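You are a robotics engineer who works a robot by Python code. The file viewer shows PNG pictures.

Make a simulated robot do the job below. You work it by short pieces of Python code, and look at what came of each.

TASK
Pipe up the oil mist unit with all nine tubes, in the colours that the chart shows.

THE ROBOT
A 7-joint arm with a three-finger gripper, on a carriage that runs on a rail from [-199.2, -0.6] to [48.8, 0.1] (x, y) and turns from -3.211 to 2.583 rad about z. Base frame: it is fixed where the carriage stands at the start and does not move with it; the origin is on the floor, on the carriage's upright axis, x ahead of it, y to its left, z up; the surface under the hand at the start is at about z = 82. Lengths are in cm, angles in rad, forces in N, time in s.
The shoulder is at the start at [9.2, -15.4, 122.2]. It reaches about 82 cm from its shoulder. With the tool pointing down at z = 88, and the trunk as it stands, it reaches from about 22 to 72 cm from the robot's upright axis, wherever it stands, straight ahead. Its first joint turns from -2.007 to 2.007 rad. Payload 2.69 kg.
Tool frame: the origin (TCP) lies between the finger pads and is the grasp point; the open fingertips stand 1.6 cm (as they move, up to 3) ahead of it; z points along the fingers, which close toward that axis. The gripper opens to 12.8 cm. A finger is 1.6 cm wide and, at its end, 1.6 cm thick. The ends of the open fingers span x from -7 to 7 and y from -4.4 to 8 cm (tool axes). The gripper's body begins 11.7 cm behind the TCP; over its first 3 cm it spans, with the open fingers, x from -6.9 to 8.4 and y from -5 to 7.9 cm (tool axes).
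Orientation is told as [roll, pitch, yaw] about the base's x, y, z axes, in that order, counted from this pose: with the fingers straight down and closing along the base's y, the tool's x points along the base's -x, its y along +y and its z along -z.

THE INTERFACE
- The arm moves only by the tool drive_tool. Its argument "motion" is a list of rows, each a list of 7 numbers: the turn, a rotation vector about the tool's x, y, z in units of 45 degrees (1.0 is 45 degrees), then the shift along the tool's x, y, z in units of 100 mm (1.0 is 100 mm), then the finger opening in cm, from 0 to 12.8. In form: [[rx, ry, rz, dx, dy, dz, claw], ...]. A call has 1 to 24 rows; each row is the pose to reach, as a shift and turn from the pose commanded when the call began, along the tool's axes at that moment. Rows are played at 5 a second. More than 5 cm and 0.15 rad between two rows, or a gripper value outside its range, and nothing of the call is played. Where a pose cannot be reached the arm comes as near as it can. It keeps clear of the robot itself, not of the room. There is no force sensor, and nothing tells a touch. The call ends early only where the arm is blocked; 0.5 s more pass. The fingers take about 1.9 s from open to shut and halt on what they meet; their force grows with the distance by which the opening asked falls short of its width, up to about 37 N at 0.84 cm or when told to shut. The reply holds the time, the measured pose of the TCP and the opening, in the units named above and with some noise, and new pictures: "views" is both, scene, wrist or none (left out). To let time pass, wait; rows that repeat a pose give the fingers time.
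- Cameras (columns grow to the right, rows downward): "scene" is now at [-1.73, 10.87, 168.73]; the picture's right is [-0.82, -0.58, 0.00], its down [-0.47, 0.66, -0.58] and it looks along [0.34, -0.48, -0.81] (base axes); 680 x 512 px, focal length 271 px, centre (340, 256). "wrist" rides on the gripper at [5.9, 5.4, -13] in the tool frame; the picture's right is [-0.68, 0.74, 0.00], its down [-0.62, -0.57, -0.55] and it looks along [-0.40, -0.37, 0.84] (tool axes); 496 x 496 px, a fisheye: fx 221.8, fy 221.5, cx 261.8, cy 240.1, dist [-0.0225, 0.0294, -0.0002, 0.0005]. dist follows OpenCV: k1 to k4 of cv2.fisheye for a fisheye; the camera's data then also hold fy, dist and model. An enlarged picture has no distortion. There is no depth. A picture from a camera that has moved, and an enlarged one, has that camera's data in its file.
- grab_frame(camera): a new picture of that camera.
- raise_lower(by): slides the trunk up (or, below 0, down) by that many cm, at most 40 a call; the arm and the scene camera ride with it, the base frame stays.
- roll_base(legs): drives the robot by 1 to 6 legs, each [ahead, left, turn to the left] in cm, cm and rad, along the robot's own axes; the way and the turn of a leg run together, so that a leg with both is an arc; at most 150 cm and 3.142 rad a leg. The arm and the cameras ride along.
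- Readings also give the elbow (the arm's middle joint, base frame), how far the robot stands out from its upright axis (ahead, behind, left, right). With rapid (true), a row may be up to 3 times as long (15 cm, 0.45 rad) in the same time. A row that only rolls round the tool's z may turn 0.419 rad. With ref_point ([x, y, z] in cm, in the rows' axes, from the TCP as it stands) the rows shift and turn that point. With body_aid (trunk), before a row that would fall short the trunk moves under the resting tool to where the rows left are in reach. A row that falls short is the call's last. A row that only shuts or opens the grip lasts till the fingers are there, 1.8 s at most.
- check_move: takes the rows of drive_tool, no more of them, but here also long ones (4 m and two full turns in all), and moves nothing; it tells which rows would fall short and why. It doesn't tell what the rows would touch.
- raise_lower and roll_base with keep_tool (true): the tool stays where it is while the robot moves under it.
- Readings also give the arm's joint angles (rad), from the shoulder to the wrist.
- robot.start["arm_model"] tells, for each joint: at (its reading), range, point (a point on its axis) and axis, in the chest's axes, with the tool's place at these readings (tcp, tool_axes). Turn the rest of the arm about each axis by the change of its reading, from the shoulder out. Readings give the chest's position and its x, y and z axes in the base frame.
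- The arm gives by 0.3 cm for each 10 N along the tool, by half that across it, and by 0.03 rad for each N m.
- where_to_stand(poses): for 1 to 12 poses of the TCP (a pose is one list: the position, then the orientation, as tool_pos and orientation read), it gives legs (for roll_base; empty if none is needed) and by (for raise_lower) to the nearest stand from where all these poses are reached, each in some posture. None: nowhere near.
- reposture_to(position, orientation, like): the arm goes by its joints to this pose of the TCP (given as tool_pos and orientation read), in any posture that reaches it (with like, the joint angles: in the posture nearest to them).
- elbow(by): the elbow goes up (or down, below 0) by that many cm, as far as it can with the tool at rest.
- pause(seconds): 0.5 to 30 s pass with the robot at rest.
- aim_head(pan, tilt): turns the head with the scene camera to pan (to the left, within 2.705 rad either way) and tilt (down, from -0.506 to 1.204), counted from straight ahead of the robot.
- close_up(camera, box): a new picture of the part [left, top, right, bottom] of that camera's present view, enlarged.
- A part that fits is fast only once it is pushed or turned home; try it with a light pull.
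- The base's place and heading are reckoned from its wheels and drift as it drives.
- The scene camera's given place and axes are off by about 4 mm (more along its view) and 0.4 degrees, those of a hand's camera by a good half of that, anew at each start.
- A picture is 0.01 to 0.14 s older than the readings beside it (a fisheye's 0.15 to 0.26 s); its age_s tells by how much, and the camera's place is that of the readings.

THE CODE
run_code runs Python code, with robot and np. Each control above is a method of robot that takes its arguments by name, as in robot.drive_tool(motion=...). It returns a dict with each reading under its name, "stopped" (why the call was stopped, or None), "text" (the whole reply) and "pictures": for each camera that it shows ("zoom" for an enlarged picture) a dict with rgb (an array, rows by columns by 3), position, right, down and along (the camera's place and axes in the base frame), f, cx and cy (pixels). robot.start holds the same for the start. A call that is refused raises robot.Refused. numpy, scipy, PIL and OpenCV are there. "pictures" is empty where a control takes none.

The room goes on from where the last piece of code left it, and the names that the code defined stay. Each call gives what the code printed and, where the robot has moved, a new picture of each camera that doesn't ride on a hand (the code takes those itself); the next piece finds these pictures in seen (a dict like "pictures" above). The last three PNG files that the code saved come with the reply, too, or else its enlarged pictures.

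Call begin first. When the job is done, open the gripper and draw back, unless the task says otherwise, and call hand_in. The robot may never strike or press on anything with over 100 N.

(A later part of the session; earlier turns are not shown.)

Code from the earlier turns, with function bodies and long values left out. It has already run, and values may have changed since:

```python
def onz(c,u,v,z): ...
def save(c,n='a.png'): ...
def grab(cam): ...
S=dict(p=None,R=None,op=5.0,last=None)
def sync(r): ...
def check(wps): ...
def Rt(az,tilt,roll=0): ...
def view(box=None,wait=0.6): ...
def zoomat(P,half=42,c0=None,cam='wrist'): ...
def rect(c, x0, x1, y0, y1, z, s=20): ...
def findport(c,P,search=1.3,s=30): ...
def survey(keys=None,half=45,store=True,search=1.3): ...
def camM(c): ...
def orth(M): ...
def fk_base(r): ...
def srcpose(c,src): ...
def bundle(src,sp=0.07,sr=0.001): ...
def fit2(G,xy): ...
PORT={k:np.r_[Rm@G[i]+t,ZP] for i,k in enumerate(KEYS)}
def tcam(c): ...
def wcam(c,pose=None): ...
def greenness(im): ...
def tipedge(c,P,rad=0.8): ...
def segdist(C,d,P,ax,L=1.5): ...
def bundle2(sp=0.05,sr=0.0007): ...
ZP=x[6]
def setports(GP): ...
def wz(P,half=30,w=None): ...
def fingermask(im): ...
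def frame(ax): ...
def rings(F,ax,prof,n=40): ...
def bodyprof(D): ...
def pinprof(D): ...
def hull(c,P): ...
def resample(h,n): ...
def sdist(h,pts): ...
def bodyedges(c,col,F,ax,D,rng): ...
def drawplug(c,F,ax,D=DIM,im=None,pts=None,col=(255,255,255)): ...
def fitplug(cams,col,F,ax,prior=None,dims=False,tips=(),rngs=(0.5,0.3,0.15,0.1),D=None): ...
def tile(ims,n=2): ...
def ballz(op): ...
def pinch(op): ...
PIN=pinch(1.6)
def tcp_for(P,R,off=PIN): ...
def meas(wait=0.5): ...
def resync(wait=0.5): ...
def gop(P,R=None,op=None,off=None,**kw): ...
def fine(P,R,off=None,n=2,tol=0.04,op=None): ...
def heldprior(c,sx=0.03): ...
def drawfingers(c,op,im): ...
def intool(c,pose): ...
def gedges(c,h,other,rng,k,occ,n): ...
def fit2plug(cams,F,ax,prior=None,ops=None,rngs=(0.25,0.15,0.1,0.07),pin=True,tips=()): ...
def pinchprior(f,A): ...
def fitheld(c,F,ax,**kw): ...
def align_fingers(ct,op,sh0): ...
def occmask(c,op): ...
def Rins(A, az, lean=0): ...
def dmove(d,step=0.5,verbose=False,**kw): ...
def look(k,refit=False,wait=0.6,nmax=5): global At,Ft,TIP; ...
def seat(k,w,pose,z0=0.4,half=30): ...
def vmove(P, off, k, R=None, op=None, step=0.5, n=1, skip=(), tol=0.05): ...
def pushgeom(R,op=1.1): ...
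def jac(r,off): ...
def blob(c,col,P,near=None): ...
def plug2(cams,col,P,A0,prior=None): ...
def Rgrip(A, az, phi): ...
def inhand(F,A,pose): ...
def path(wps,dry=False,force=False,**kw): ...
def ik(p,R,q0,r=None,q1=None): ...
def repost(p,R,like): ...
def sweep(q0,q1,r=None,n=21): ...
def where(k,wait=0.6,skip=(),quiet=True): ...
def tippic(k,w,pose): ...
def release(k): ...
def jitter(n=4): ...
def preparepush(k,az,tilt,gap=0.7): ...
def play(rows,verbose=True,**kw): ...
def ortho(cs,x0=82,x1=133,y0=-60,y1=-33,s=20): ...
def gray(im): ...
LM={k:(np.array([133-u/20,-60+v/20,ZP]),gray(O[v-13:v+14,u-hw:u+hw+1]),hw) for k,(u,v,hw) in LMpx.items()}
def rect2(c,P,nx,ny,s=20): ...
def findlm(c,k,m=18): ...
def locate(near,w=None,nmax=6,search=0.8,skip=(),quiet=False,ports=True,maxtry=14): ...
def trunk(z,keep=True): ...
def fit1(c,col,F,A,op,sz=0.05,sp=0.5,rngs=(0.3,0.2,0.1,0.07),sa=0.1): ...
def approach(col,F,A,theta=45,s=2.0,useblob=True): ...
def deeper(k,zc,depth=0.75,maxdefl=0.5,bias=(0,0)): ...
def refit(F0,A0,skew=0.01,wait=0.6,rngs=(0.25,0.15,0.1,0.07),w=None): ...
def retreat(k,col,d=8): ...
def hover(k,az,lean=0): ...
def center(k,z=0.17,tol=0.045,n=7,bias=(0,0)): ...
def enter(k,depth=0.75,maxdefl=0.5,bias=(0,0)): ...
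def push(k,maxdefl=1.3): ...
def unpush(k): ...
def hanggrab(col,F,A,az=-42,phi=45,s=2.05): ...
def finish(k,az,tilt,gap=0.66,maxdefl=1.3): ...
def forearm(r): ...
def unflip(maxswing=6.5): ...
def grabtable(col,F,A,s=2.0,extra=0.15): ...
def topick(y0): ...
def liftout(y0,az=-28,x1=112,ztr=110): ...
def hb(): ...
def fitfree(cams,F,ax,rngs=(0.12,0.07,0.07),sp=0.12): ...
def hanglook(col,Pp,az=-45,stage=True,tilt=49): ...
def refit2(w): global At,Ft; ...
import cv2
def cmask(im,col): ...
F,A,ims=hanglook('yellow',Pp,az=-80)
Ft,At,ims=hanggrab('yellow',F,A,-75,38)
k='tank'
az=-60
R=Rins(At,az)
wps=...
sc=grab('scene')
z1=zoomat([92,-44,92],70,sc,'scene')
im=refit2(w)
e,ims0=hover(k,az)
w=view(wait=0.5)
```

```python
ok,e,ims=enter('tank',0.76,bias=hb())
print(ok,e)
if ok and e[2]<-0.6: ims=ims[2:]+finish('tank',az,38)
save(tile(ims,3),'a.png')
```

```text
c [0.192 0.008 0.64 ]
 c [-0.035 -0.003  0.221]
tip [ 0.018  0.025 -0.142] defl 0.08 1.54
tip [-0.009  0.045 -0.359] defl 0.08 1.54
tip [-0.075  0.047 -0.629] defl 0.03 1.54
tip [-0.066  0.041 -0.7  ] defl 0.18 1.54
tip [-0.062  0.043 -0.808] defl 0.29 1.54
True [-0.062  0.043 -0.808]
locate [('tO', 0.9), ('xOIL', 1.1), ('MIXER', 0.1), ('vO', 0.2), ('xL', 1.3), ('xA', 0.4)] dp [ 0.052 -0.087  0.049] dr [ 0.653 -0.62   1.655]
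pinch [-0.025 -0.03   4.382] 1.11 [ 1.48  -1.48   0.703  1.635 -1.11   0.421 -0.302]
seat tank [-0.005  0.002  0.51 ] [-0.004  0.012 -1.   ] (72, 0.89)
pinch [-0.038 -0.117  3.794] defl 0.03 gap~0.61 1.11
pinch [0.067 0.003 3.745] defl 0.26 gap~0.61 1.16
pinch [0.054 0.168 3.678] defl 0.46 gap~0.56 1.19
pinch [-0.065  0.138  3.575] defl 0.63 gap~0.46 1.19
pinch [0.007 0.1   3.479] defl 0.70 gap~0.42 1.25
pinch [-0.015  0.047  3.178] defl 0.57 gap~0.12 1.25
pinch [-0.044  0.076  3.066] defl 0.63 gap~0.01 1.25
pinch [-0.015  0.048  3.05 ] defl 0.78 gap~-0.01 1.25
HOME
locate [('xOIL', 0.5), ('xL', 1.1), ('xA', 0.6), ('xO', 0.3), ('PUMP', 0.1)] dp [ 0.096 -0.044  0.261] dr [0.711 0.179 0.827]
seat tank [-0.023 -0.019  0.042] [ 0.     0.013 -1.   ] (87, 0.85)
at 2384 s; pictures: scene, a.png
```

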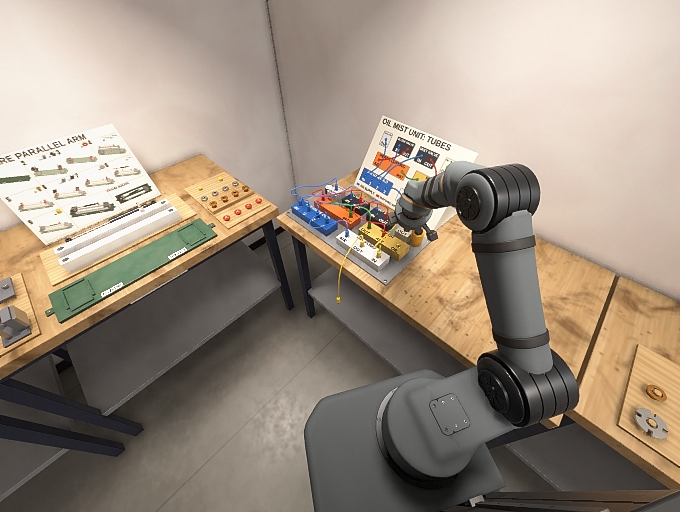

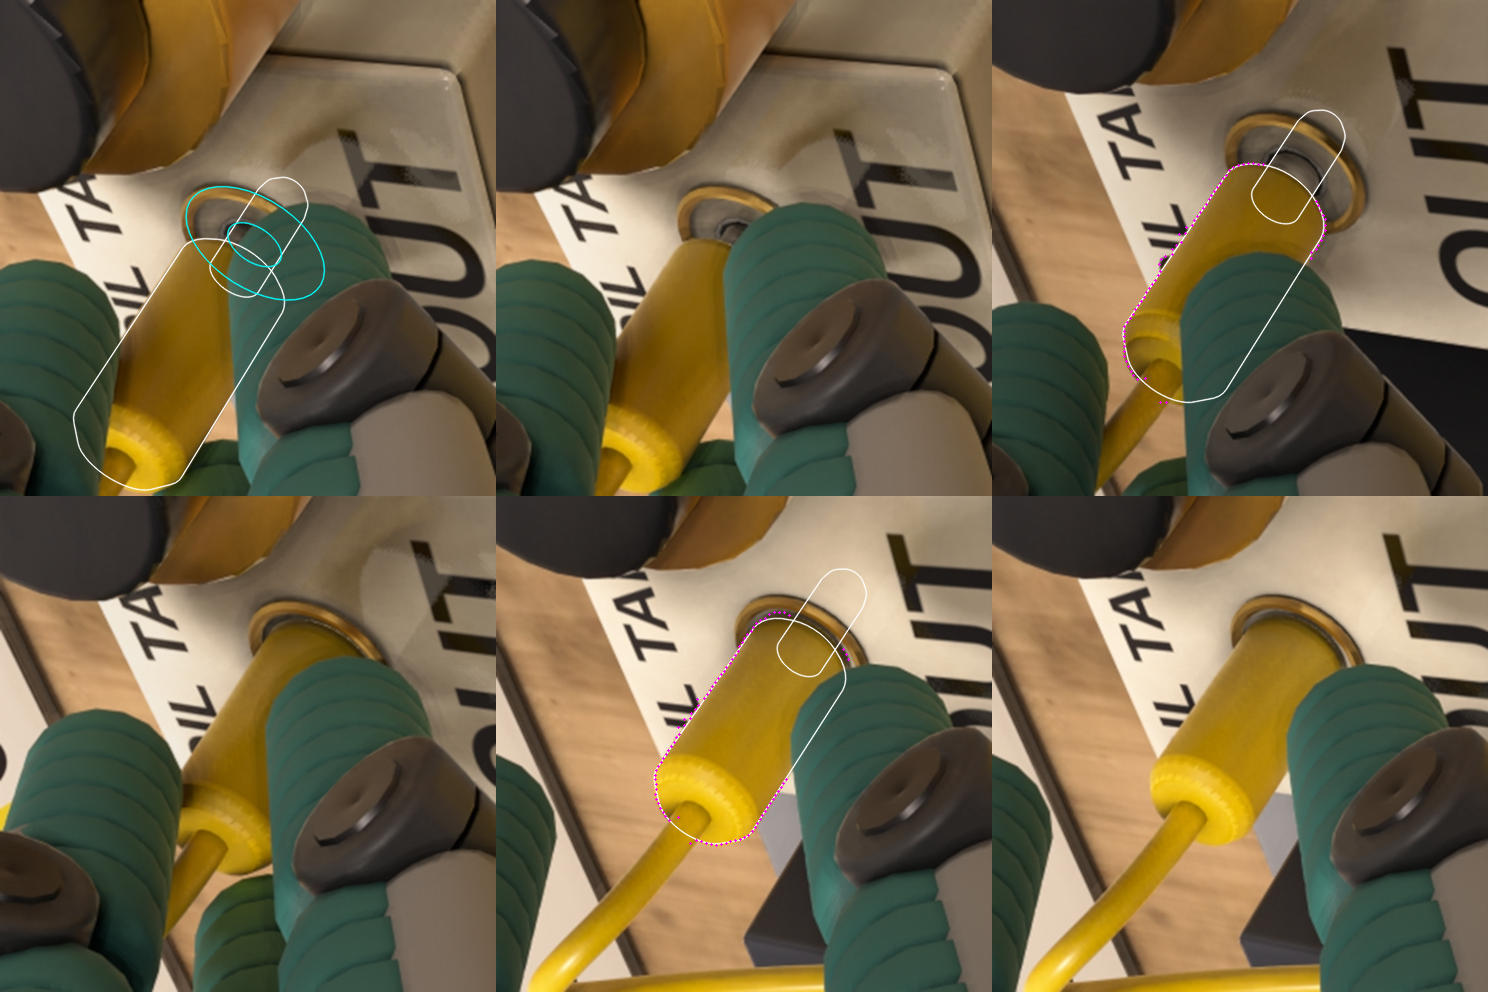

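```python
retreat('tank','yellow',9)
path([([82,-42,106],Rt(-58,30,180))],step=2)
w=view(wait=0.8);save(w,'b.png')
sc=grab('scene');z1=zoomat([92,-38,84],70,sc,'scene');save(z1,'a.png')
Pp=np.array([96.8,-26.5,65.3])
for azz in (-55,-65,-75):
    R=Rt(azz,49,180);R2=Rt(azz,40,180)
    wps=[([86,-25,106],Rt(-58,40,180)),([Pp[0]-13*np.cos(np.radians(azz))/0.707,-19,96],Rt(azz*0.7-5,46,180)),(Pp-R[:,2]*13+[0,0,4],R),(Pp-R[:,2]*9,R),(Pp-R2[:,2]*4,R2),(Pp,R2)]
    print(azz,path(wps,step=2,dry=True))
```

```text
at [ 81.   -40.52 107.69] err [-0.026 -0.079  0.106] 0.005 open 3.05 q [ 1.346 -1.487  0.026  1.89  -0.648  0.963 -1.014]
-55 every row is in reach
-65 every row is in reach
-75 every row is in reach
at 2388 s; pictures: scene, b.png, a.png
```

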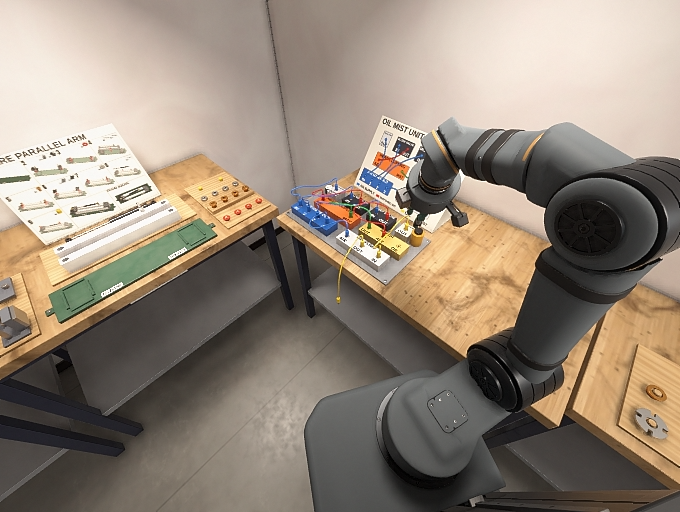

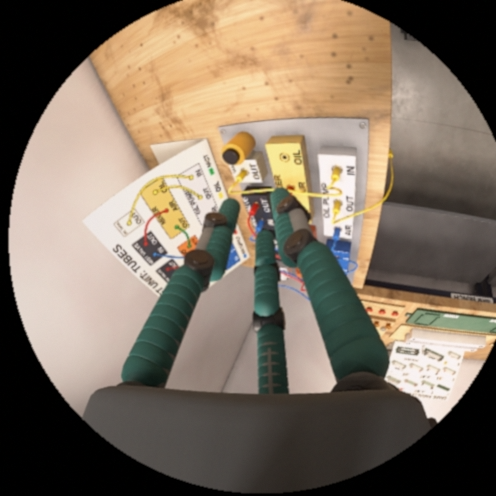

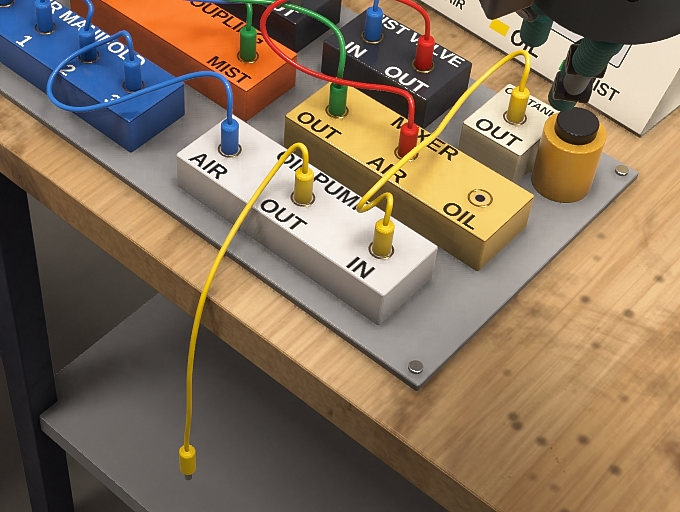

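```python
path([([86,-25,106],Rt(-58,40,180))],step=2,verbose=False)
F,A,ims=hanglook('yellow',Pp,az=-68)
Ft,At,ims2=hanggrab('yellow',F,A,-62,42)
print(S['last']['joint angles'],S['last']['opening'])
save(tile(ims+ims2,3),'a.png')
k='xOIL';r0=S['last']
for azz in (-30,-38,-46,-55):
    R=Rins(At,azz);q,e=ik(tcp_for(PORT[k]+[0,0,3],R,PIN),R,[1.5,-1.7,0.6,2.0,-2.0,0.3,0.6],r0)
    print(azz,np.round(q,2),round(e,2))
```

```text
at [ 93.33 -18.15  72.39] err [-0.081 -0.038  0.286] 0.003 open 4.51 q [ 0.735 -1.901  1.248  1.81  -1.546  1.025  1.192]
plug F [ 96.948 -26.487  62.956] A [-0.026  0.005 -1.   ] (295, 0.98) [0. 0.]
free fit F [ 96.939 -26.472  62.967] A [-0.028  0.007 -1.   ] dl [-0.126  0.17   0.116] 293 0.99
fit [ 97.019 -26.632  62.808] d [ 0.08  -0.16  -0.159] (158, 0.98)
  s 3.41  lateral -0.07  outward 2.38  phi 42.1  skew -0.000
fit [ 97.077 -26.626  62.822] d [0.058 0.006 0.013] (147, 0.99)
  s 2.10  lateral -0.05  outward 0.42  phi 42.0  skew 0.000
fit [ 97.044 -26.651  62.791] d [-0.033 -0.024 -0.03 ] (97, 0.99)
  s 2.03  lateral 0.05  outward -0.02  phi 42.0  skew -0.000
  s 2.13  lateral -0.03  outward 0.07  phi 41.5  skew -0.000
  open 1.53 tip [-0.032  1.5    4.998] (77, 0.99)
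[0.908, -1.759, 1.374, 1.677, -1.834, 0.822, 1.18] 1.53
-30 [ 1.95 -1.81  0.67  1.83 -0.92 -0.16 -0.71] 0.0
-38 [ 1.95 -1.89  0.67  1.84 -2.81  0.11  1.23] 0.0
-46 [ 1.8  -1.83  0.63  1.94 -2.21  0.26  0.74] 0.0
-55 [ 1.59 -1.73  0.58  2.03 -1.99  0.43  0.66] 0.0
at 2413 s; pictures: scene, c.png, a.png
```

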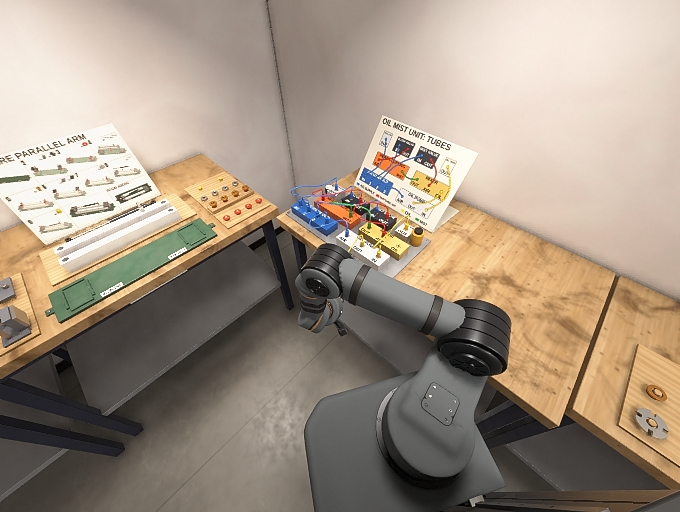

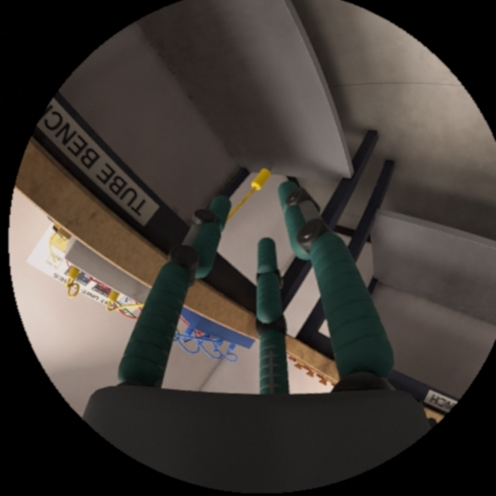

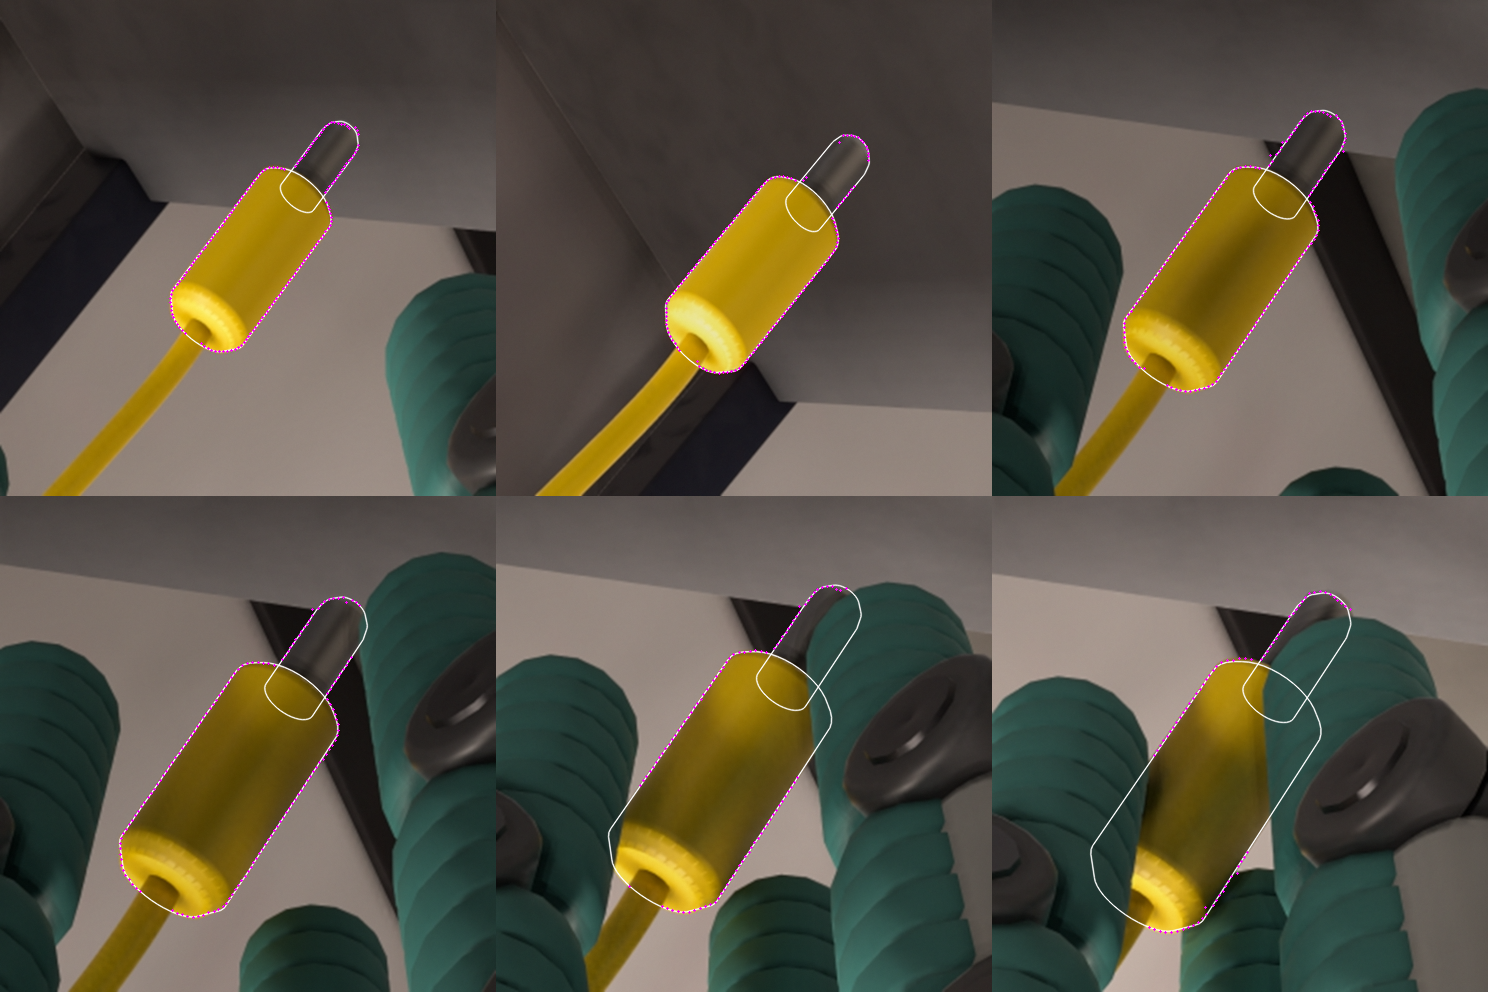

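```python
k='xOIL';az=-52
R=Rins(At,az)
wps=[([95,-22.5,71],Rins(At,-62)),([93,-22.5,94],Rins(At,-60)),([90,-30,107],Rins(At,-52)),([86,-40,109],Rins(At,-46)),([84,-44,103],Rins(At,-46)),([85.5,-45.5,97],R),(PORT[k]+[-0.6,0.3,8],R)]
print(path(wps+[(PORT[k]+[0,0,3],R)],step=1.5,dry=True))
path(wps,step=1.2,astep=0.06)
w=view(wait=1.2);save(w,'b.png')
im=refit2(w)
sc=grab('scene');z1=zoomat([92,-42,92],60,sc,'scene');save(z1,'c.png')
save(im,'a.png')
```

```text
every row is in reach
at [ 85.74 -44.47  95.7 ] err [0.119 0.048 0.136] 0.006 open 1.5 q [ 1.532 -1.649  0.4    2.077 -1.646  0.356  0.265]
  s 2.11  lateral -0.03  outward 0.07  phi 44.2  skew 0.016
  open 1.52 tip [0.023 1.608 4.876] (77, 0.99)
  s 2.16  lateral -0.03  outward 0.08  phi 42.6  skew 0.005
  open 1.52 tip [-0.014  1.569  4.982] (77, 0.91)
at 2435 s; pictures: scene, b.png, c.png, a.png
```

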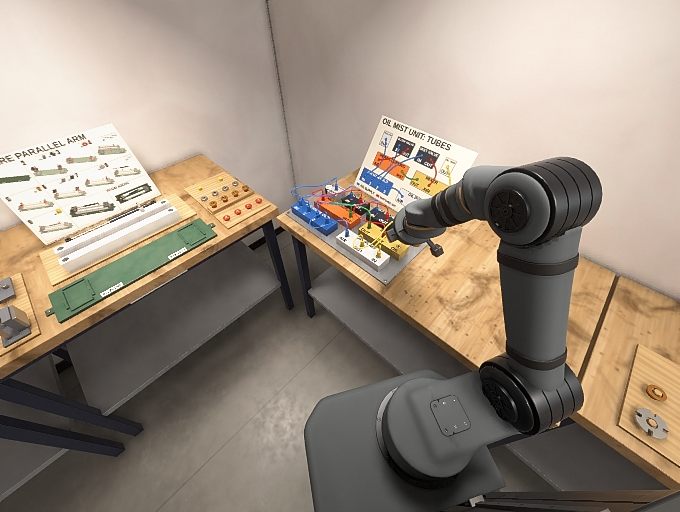

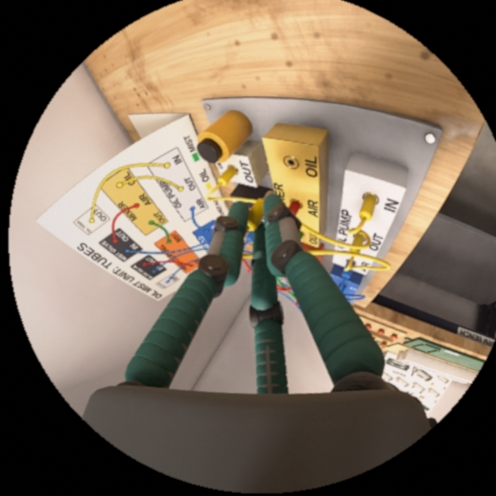

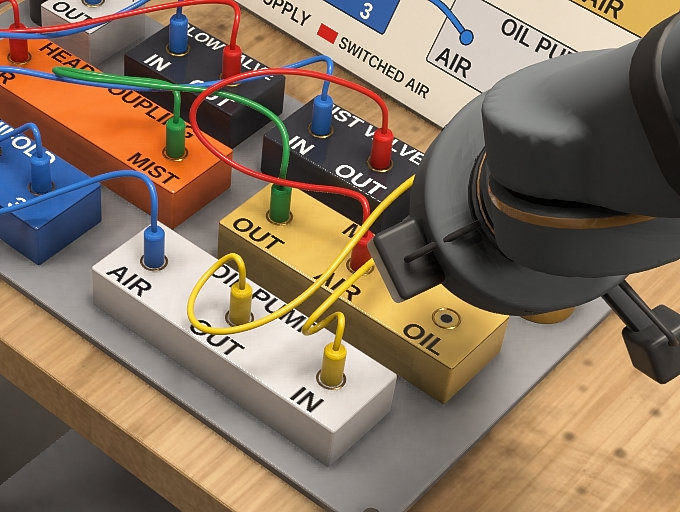

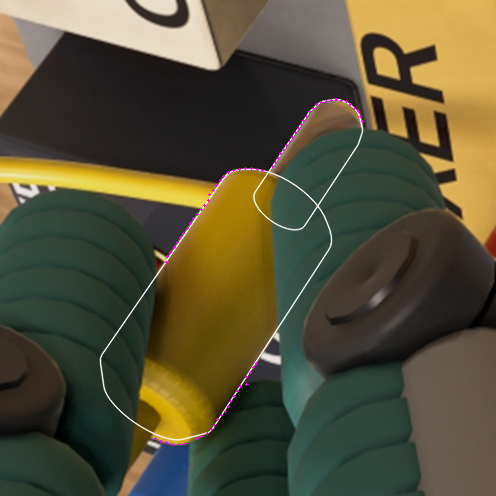

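```python
e,ims0=hover(k,az)
w=view(wait=0.5)
p_=locate(PORT[k],w=w,skip=[k]);print(S['nobs'],p_[0]+p_[1]@(Ft+At*1.42)-PORT[k])
F1,A1,im=refit(Ft,At,0.0007,w=w,rngs=(0.1,0.07))
save(tile([im]+ims0+[w['rgb']],2),'a.png')
```

```text
locate [('xOIL', 1.1), ('xL', 0.7), ('xA', 0.3), ('tO', 0.8), ('PUMP', 0.1), ('pI', 0.3)] dp [ 0.086 -0.085  0.217] dr [ 0.496 -1.357 -0.047]
locate [('xOIL', 0.7), ('xL', 1.1), ('PUMP', 0.4), ('pI', 0.3)] dp [ 0.079 -0.148  0.047] dr [ 2.122 -0.78  -0.865]
tip rel port [0.016 0.009 0.612] axis [-0.005 -0.002 -1.   ] q [ 1.707 -1.817  0.576  1.991 -2.     0.382  0.609]
locate [('xL', 0.1), ('PUMP', 0.2), ('pI', 0.2)] dp [ 0.097 -0.143  0.066] dr [ 0.066 -0.074  0.21 ]
3 [0.033 0.005 0.635]
  s 2.15  lateral -0.03  outward 0.08  phi 43.4  skew 0.005
  open 1.52 tip [-0.013  1.592  4.938] (77, 0.94)
at 2451 s; pictures: scene, a.png
```

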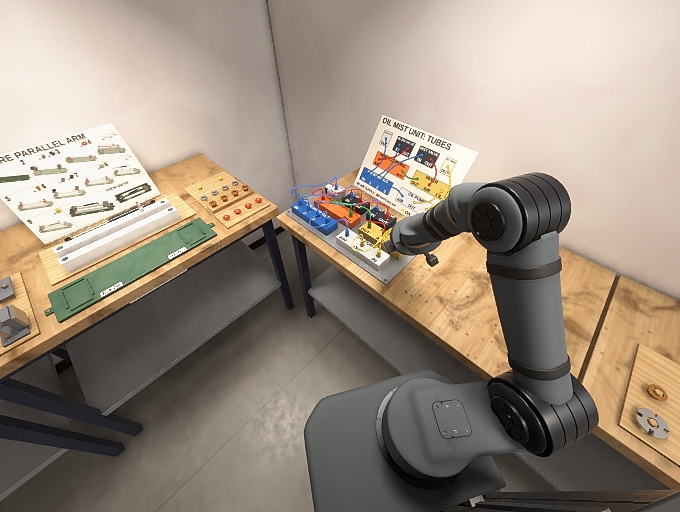

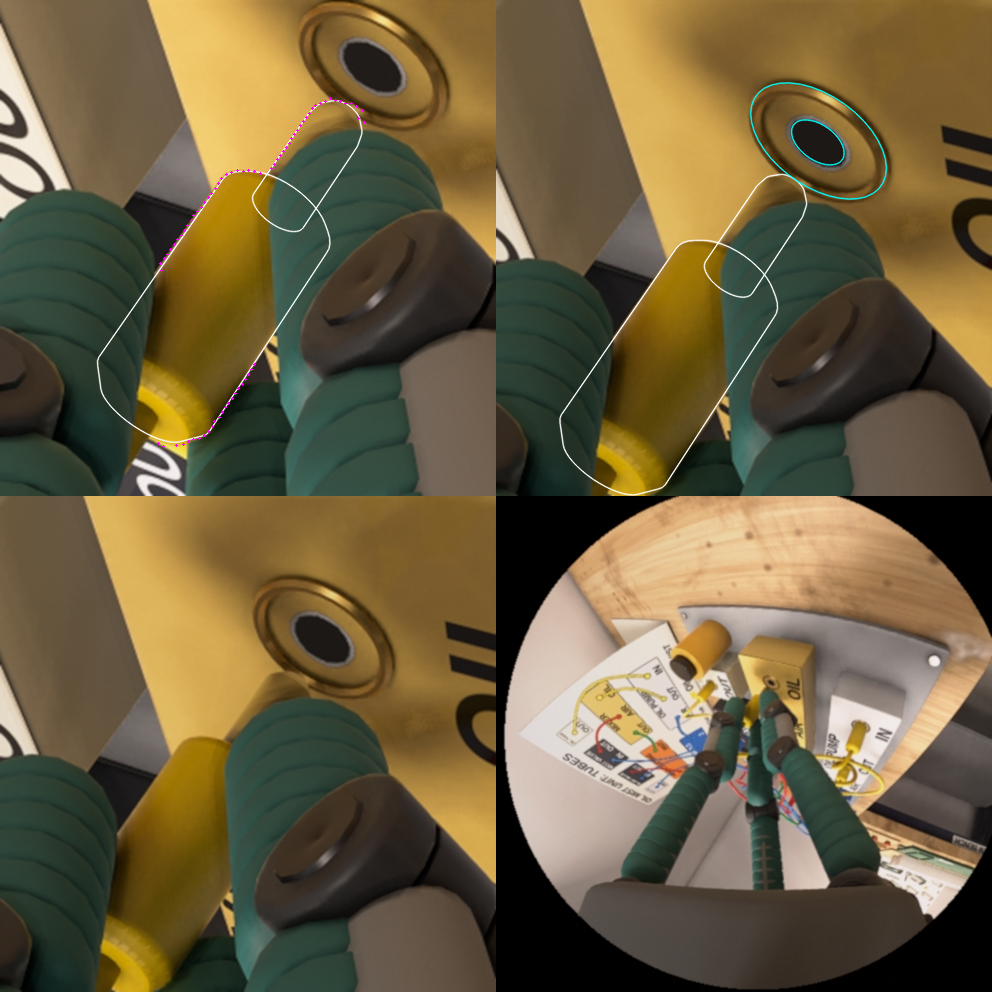

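```python
print([ (type(x),getattr(x,'shape',x)) for x in LM['xL']])
c1=wcam(w);ims=[]
for uv in ((438,164),(189,120)):
    Pq=onz(c1,*uv,82.9);print(Pq);ims.append(wz(Pq,22,w)['rgb'])
save(tile(ims,2),'a.png')
```

```text
[(<class 'numpy.ndarray'>, (3,)), (<class 'numpy.ndarray'>, (27, 65)), (<class 'int'>, 32)]
[ 82.961 -33.842  82.9  ]
[ 83.111 -58.765  82.9  ]
at 2453 s; pictures: a.png
```

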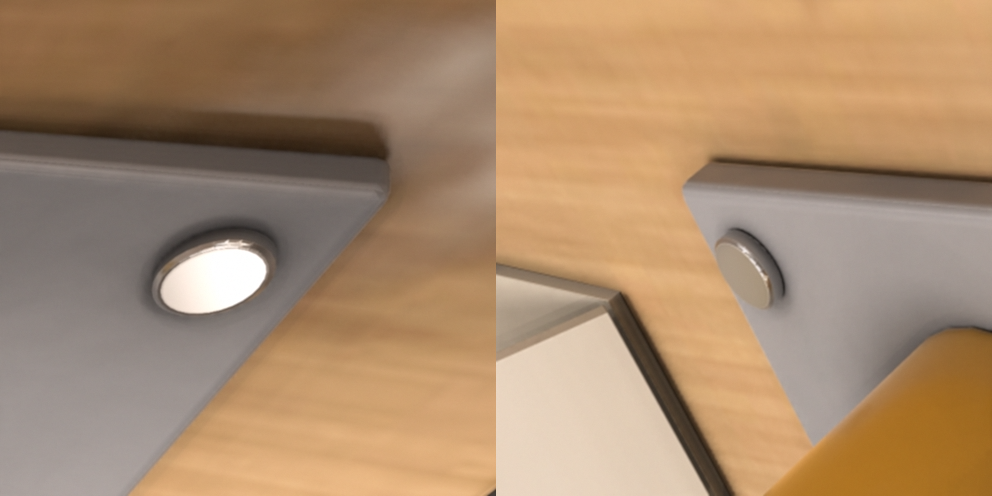

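```python
w=view(wait=0.5);pt,Rtr,_,_=locate(PORT[k],w=w);pose=(pt,Rtr)
c=wcam(wz(np.array([85.5,-46.5,ZP]),70,w),pose)
im=rect2(c,np.array([85.5,-46.5,ZP]),70,100);ims=[cv2.resize(im,None,fx=2.4,fy=2.4)]
save(ims[0],'a.png')
```

```text
locate [('xOIL', 0.7), ('xL', 1.1), ('PUMP', 0.4), ('pI', 0.3)] dp [ 0.08  -0.148  0.048] dr [ 2.125 -0.711 -0.786]
at 2459 s; pictures: scene, a.png
```

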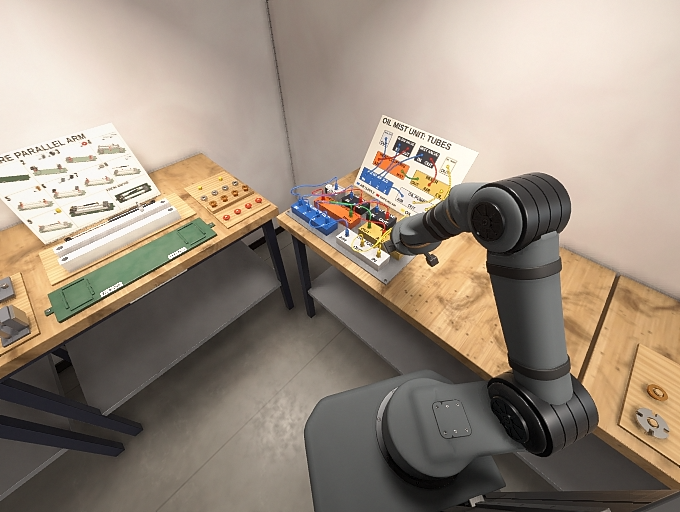

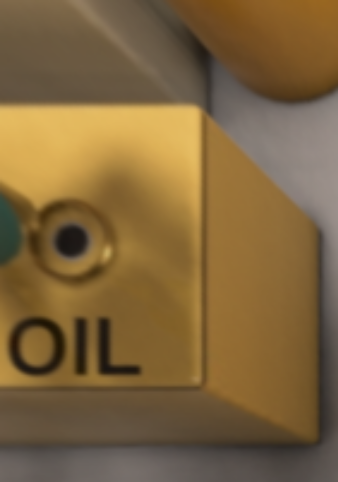

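```python
for nm,Pq,hw in (('cA',[84.79,-49.27,ZP],14),('cB',[84.79,-43.48,ZP],14),('IL',[86.7,-44.27,ZP],16),('scrB',[83.0,-58.85,83.0],20),('scrA',[82.95,-33.85,83.0],18)):
    Pq=np.array(Pq);c=wcam(wz(Pq,26,w),pose);LM[nm]=(Pq,gray(rect2(c,Pq,hw,13)),hw)
w=view(wait=0.5);p_=locate(PORT[k],w=w,skip=[k]);print(S['nobs'],p_[0]+p_[1]@(Ft+At*1.42)-PORT[k])
Ft,At=F1,A1
ok,e,ims=enter('xOIL',0.76,bias=hb())
print(ok,e)
if ok and e[2]<-0.6: ims=ims[2:]+finish('xOIL',az,40)
save(tile(ims,3),'a.png')
```

```text
locate [('xL', 0.8), ('IL', 0.4), ('cA', 0.6), ('cB', 0.2), ('PUMP', 0.3), ('pI', 0.4)] dp [ 0.078 -0.137  0.055] dr [ 0.965 -1.048 -1.307]
6 [0.015 0.013 0.623]
 c [ 0.066 -0.01   0.64 ]
 c [ 0.07  -0.008  0.141]
 c [-0.005 -0.078  0.137]
 c [ 0.007 -0.058  0.252]
 c [ 0.011 -0.058  0.123]
 c [0.01  0.076 0.218]
 c [ 0.03  -0.002  0.162]
tip [ 0.02  -0.015 -0.198] defl 0.02 1.52
tip [ 0.014  0.011 -0.434] defl 0.01 1.51
tip [-0.02   0.071 -0.648] defl 0.01 1.51
tip [-0.046  0.085 -0.79 ] defl 0.09 1.51
True [-0.046  0.085 -0.79 ]
locate [('xL', 1.1), ('IL', 0.3), ('cA', 1.3), ('cB', 0.5), ('tO', 1.3), ('pI', 0.5)] dp [ 0.037 -0.056  0.111] dr [-0.444 -2.171  0.297]
pinch [0.042 0.009 4.366] 1.04 [ 1.559 -1.663  0.529  2.044 -1.895  0.346  0.522]
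seat xOIL [-0.011 -0.009  0.579] [-0.001  0.025 -1.   ] (72, 0.99)
pinch [-0.012  0.007  3.895] defl 0.13 gap~0.68 1.08
pinch [-0.12   0.011  3.845] defl 0.35 gap~0.63 1.08
pinch [-0.01   0.051  3.719] defl 0.50 gap~0.51 1.08
pinch [-0.047  0.072  3.635] defl 0.69 gap~0.42 1.08
pinch [-0.03   0.065  3.267] defl 0.49 gap~0.06 1.08
pinch [-0.035  0.069  3.242] defl 0.73 gap~0.03 1.08
HOME
locate [('IL', 0.3), ('cA', 0.4), ('cB', 0.4), ('pI', 0.5), ('scrB', 0.1)] dp [ 0.053 -0.086  0.062] dr [ 2.499 -1.067 -1.085]
seat xOIL [-0.013 -0.014  0.013] [ 0.003  0.021 -1.   ] (85, 0.86)
at 2529 s; pictures: scene, a.png
```

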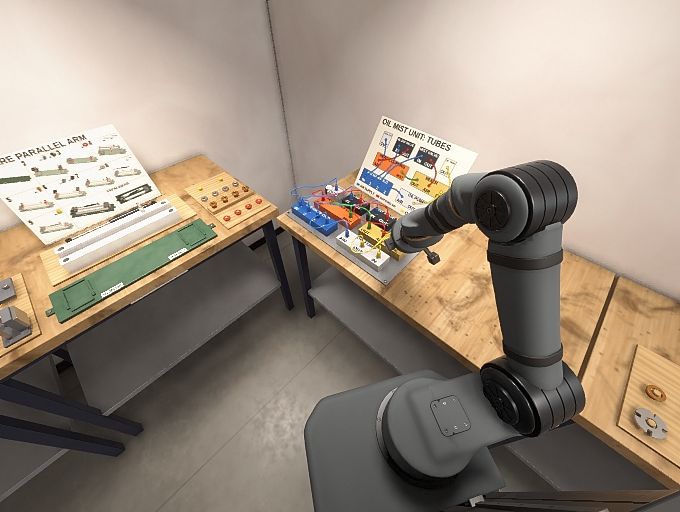

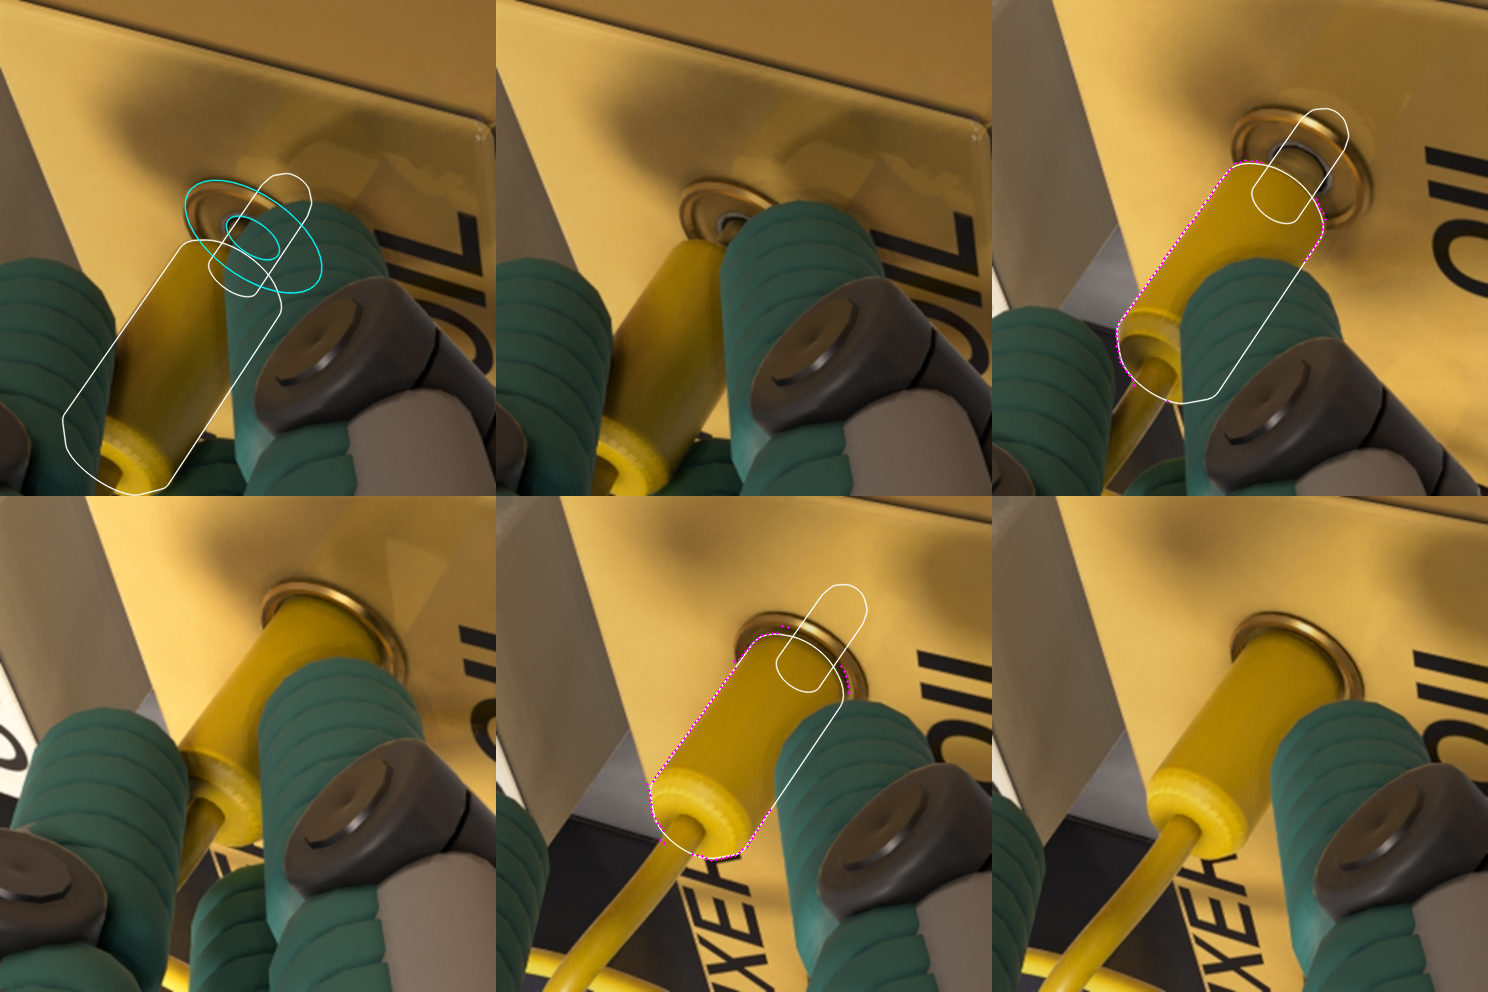

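```python
retreat('xOIL','yellow',9)
path([([79,-38,105],Rt(-55,30,180))],step=2,verbose=False)
sc=grab('scene');z1=zoomat([107,-45,88],75,sc,'scene');save(z1,'c.png')
S['op']=9.0
path([([92,-26,106],Rt(-70,45,180))],step=2)
GAP={}
def inspectall(keys):
    w=view(wait=1.0);ims=[]
    for kk in keys:
        try:
            pt,Rtr,_,_=locate(PORT[kk],w,quiet=True)
            F,A,im,c=seat(kk,w,(pt,Rtr),0.1,half=18);GAP.setdefault(kk,[]).append(round(F[2]-PORT[kk][2],2))
            im=c['rgb'].copy();cv2.putText(im,kk,(8,34),0,1.2,(255,255,255),5);cv2.putText(im,kk,(8,34),0,1.2,(0,0,0),2);ims.append(cv2.resize(im,(330,330),interpolation=cv2.INTER_AREA))
        except Exception as ex: print(kk,ex)
    return w,ims
w,ims=inspectall(['pIN','pOUT','pAIR','xOIL','xAIR','xOUT','tank','vOUT'])
save(tile(ims,4),'a.png');save(w,'b.png')
```

```text
at [ 91.33 -23.84 107.11] err [0.078 0.106 0.056] 0.008 open 8.97 q [ 0.846 -1.829  0.209  1.876 -1.265  1.513 -0.005]
seat pIN [-0.014  0.    -0.01 ] [-0.007  0.027 -1.   ] (112, 0.95)
seat pOUT [-0.008 -0.     0.015] [-0.01   0.016 -1.   ] (111, 0.94)
seat pAIR [-0.011 -0.005  0.028] [-0.017  0.015 -1.   ] (112, 0.94)
seat xOIL [-0.018 -0.001  0.053] [ 0.005  0.018 -1.   ] (110, 0.95)
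seat xAIR [-0.005  0.     0.044] [-0.01   0.007 -1.   ] (111, 0.83)
seat xOUT [ 0.005  0.004 -0.039] [-0.008  0.002 -1.   ] (116, 0.75)
seat tank [-0.016 -0.002  0.02 ] [-0.005  0.016 -1.   ] (105, 0.83)
seat vOUT [ 0.007  0.006 -0.016] [-0.017  0.006 -1.   ] (116, 0.84)
at 2536 s; pictures: scene, c.png, a.png, b.png
```

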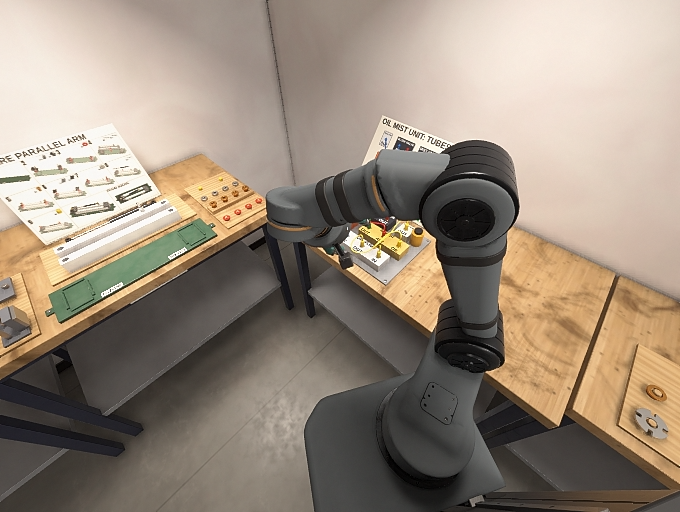

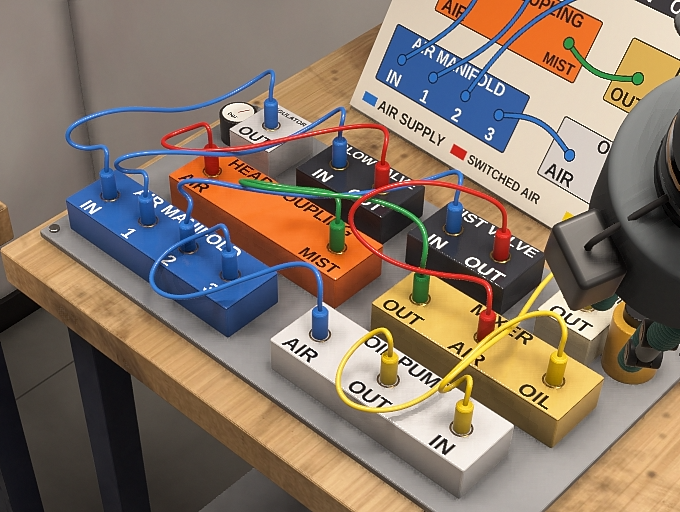

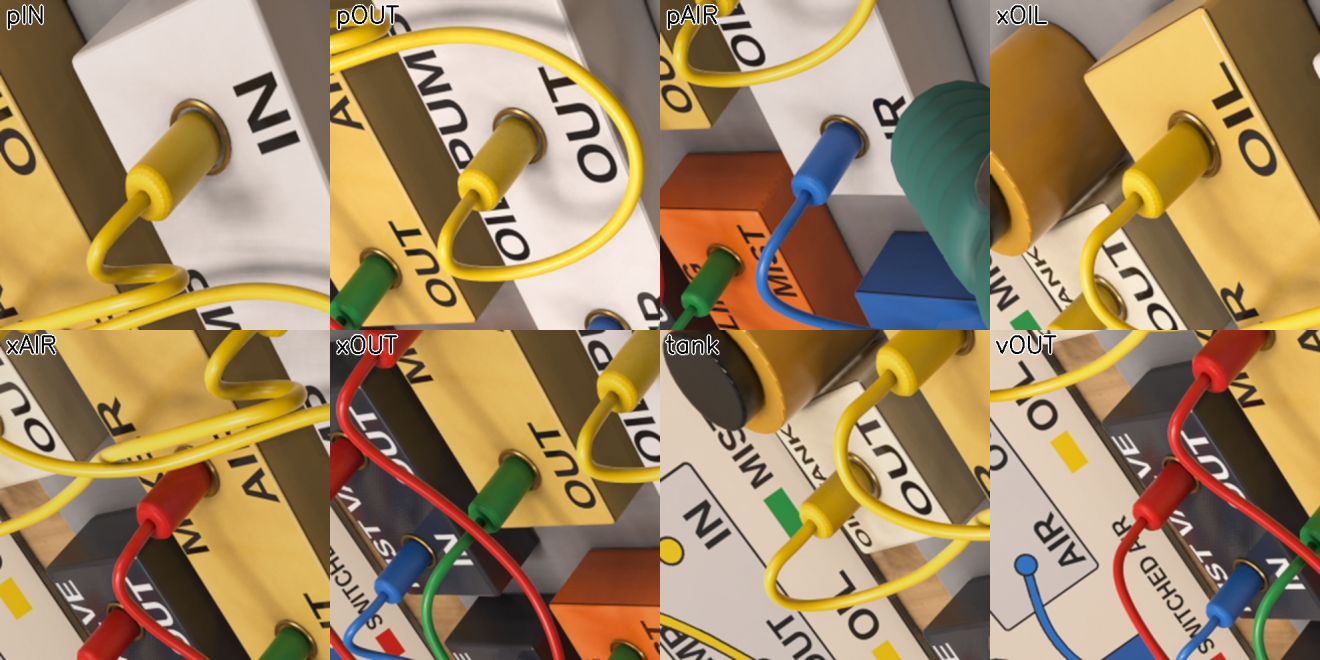

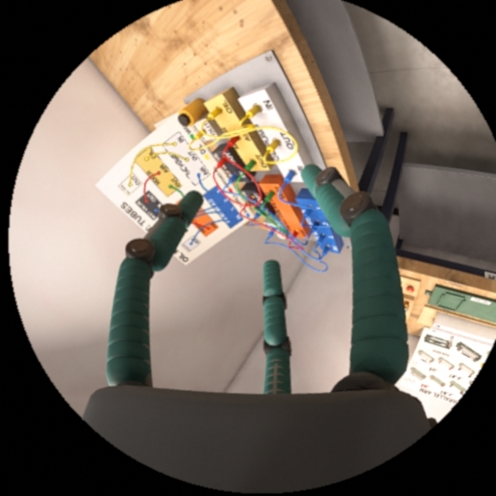

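```python
print(list(PORT))
S['op']=12.5
path([([106,-27,107],Rt(-55,45,180)),([119,-31,107],Rt(-42,42,180))],step=2)
w,ims=inspectall(['m3','m2','m1','mIN','hMIST','hAIR','vIN','bOUT','bIN','reg'])
save(tile(ims,4),'a.png');save(w,'b.png');print(GAP)
```

```text
['mIN', 'm1', 'm2', 'm3', 'pAIR', 'pOUT', 'pIN', 'hAIR', 'hMIST', 'xOUT', 'xAIR', 'xOIL', 'reg', 'bIN', 'bOUT', 'vIN', 'vOUT', 'tank']
at [117.4  -29.59 107.99] err [-0.019 -0.014 -0.177] 0.005 open 12.5 q [ 0.548 -1.098  0.611  1.14  -0.894  1.054 -0.848]
seat m3 [-0.006  0.004 -0.048] [-0.007  0.029 -1.   ] (98, 0.68)
seat m2 [-0.002  0.007 -0.021] [-0.014  0.018 -1.   ] (90, 0.73)
seat m1 [-0.004  0.005  0.032] [-0.011  0.014 -1.   ] (96, 0.78)
seat mIN [-0.009 -0.007 -0.184] [-0.018  0.007 -1.   ] (99, 0.66)
seat hMIST [-0.01   0.006  0.024] [-0.021  0.029 -0.999] (104, 0.83)
seat hAIR [-0.012 -0.007 -0.017] [-0.021  0.014 -1.   ] (87, 0.93)
seat vIN [-0.007  0.002 -0.099] [ 0.006  0.009 -1.   ] (108, 0.82)
seat bOUT [-0.02   0.002 -0.044] [-0.011  0.013 -1.   ] (105, 0.8)
seat bIN [-0.014  0.002  0.023] [-0.015  0.024 -1.   ] (110, 0.94)
seat reg [-0.015 -0.008  0.039] [-0.02   0.016 -1.   ] (110, 0.88)
{'pIN': [np.float64(-0.01)], 'pOUT': [np.float64(0.01)], 'pAIR': [np.float64(0.03)], 'xOIL': [np.float64(0.05)], 'xAIR': [np.float64(0.04)], 'xOUT': [np.float64(-0.04)], 'tank': [np.float64(0.02)], 'vOUT': [np.float64(-0.02)], 'm3': [np.float64(-0.05)], 'm2': [np.float64(-0.02)], 'm1': [np.float64(0.03)], 'mIN': [np.float64(-0.18)], 'hMIST': [np.float64(0.02)], 'hAIR': [np.float64(-0.02)], 'vIN': [np.float64(-0.1)], 'bOUT': [np.float64(-0.04)], 'bIN': [np.float64(0.02)], 'reg': [np.float64(0.04)]}
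at 2541 s; pictures: scene, a.png, b.png
```

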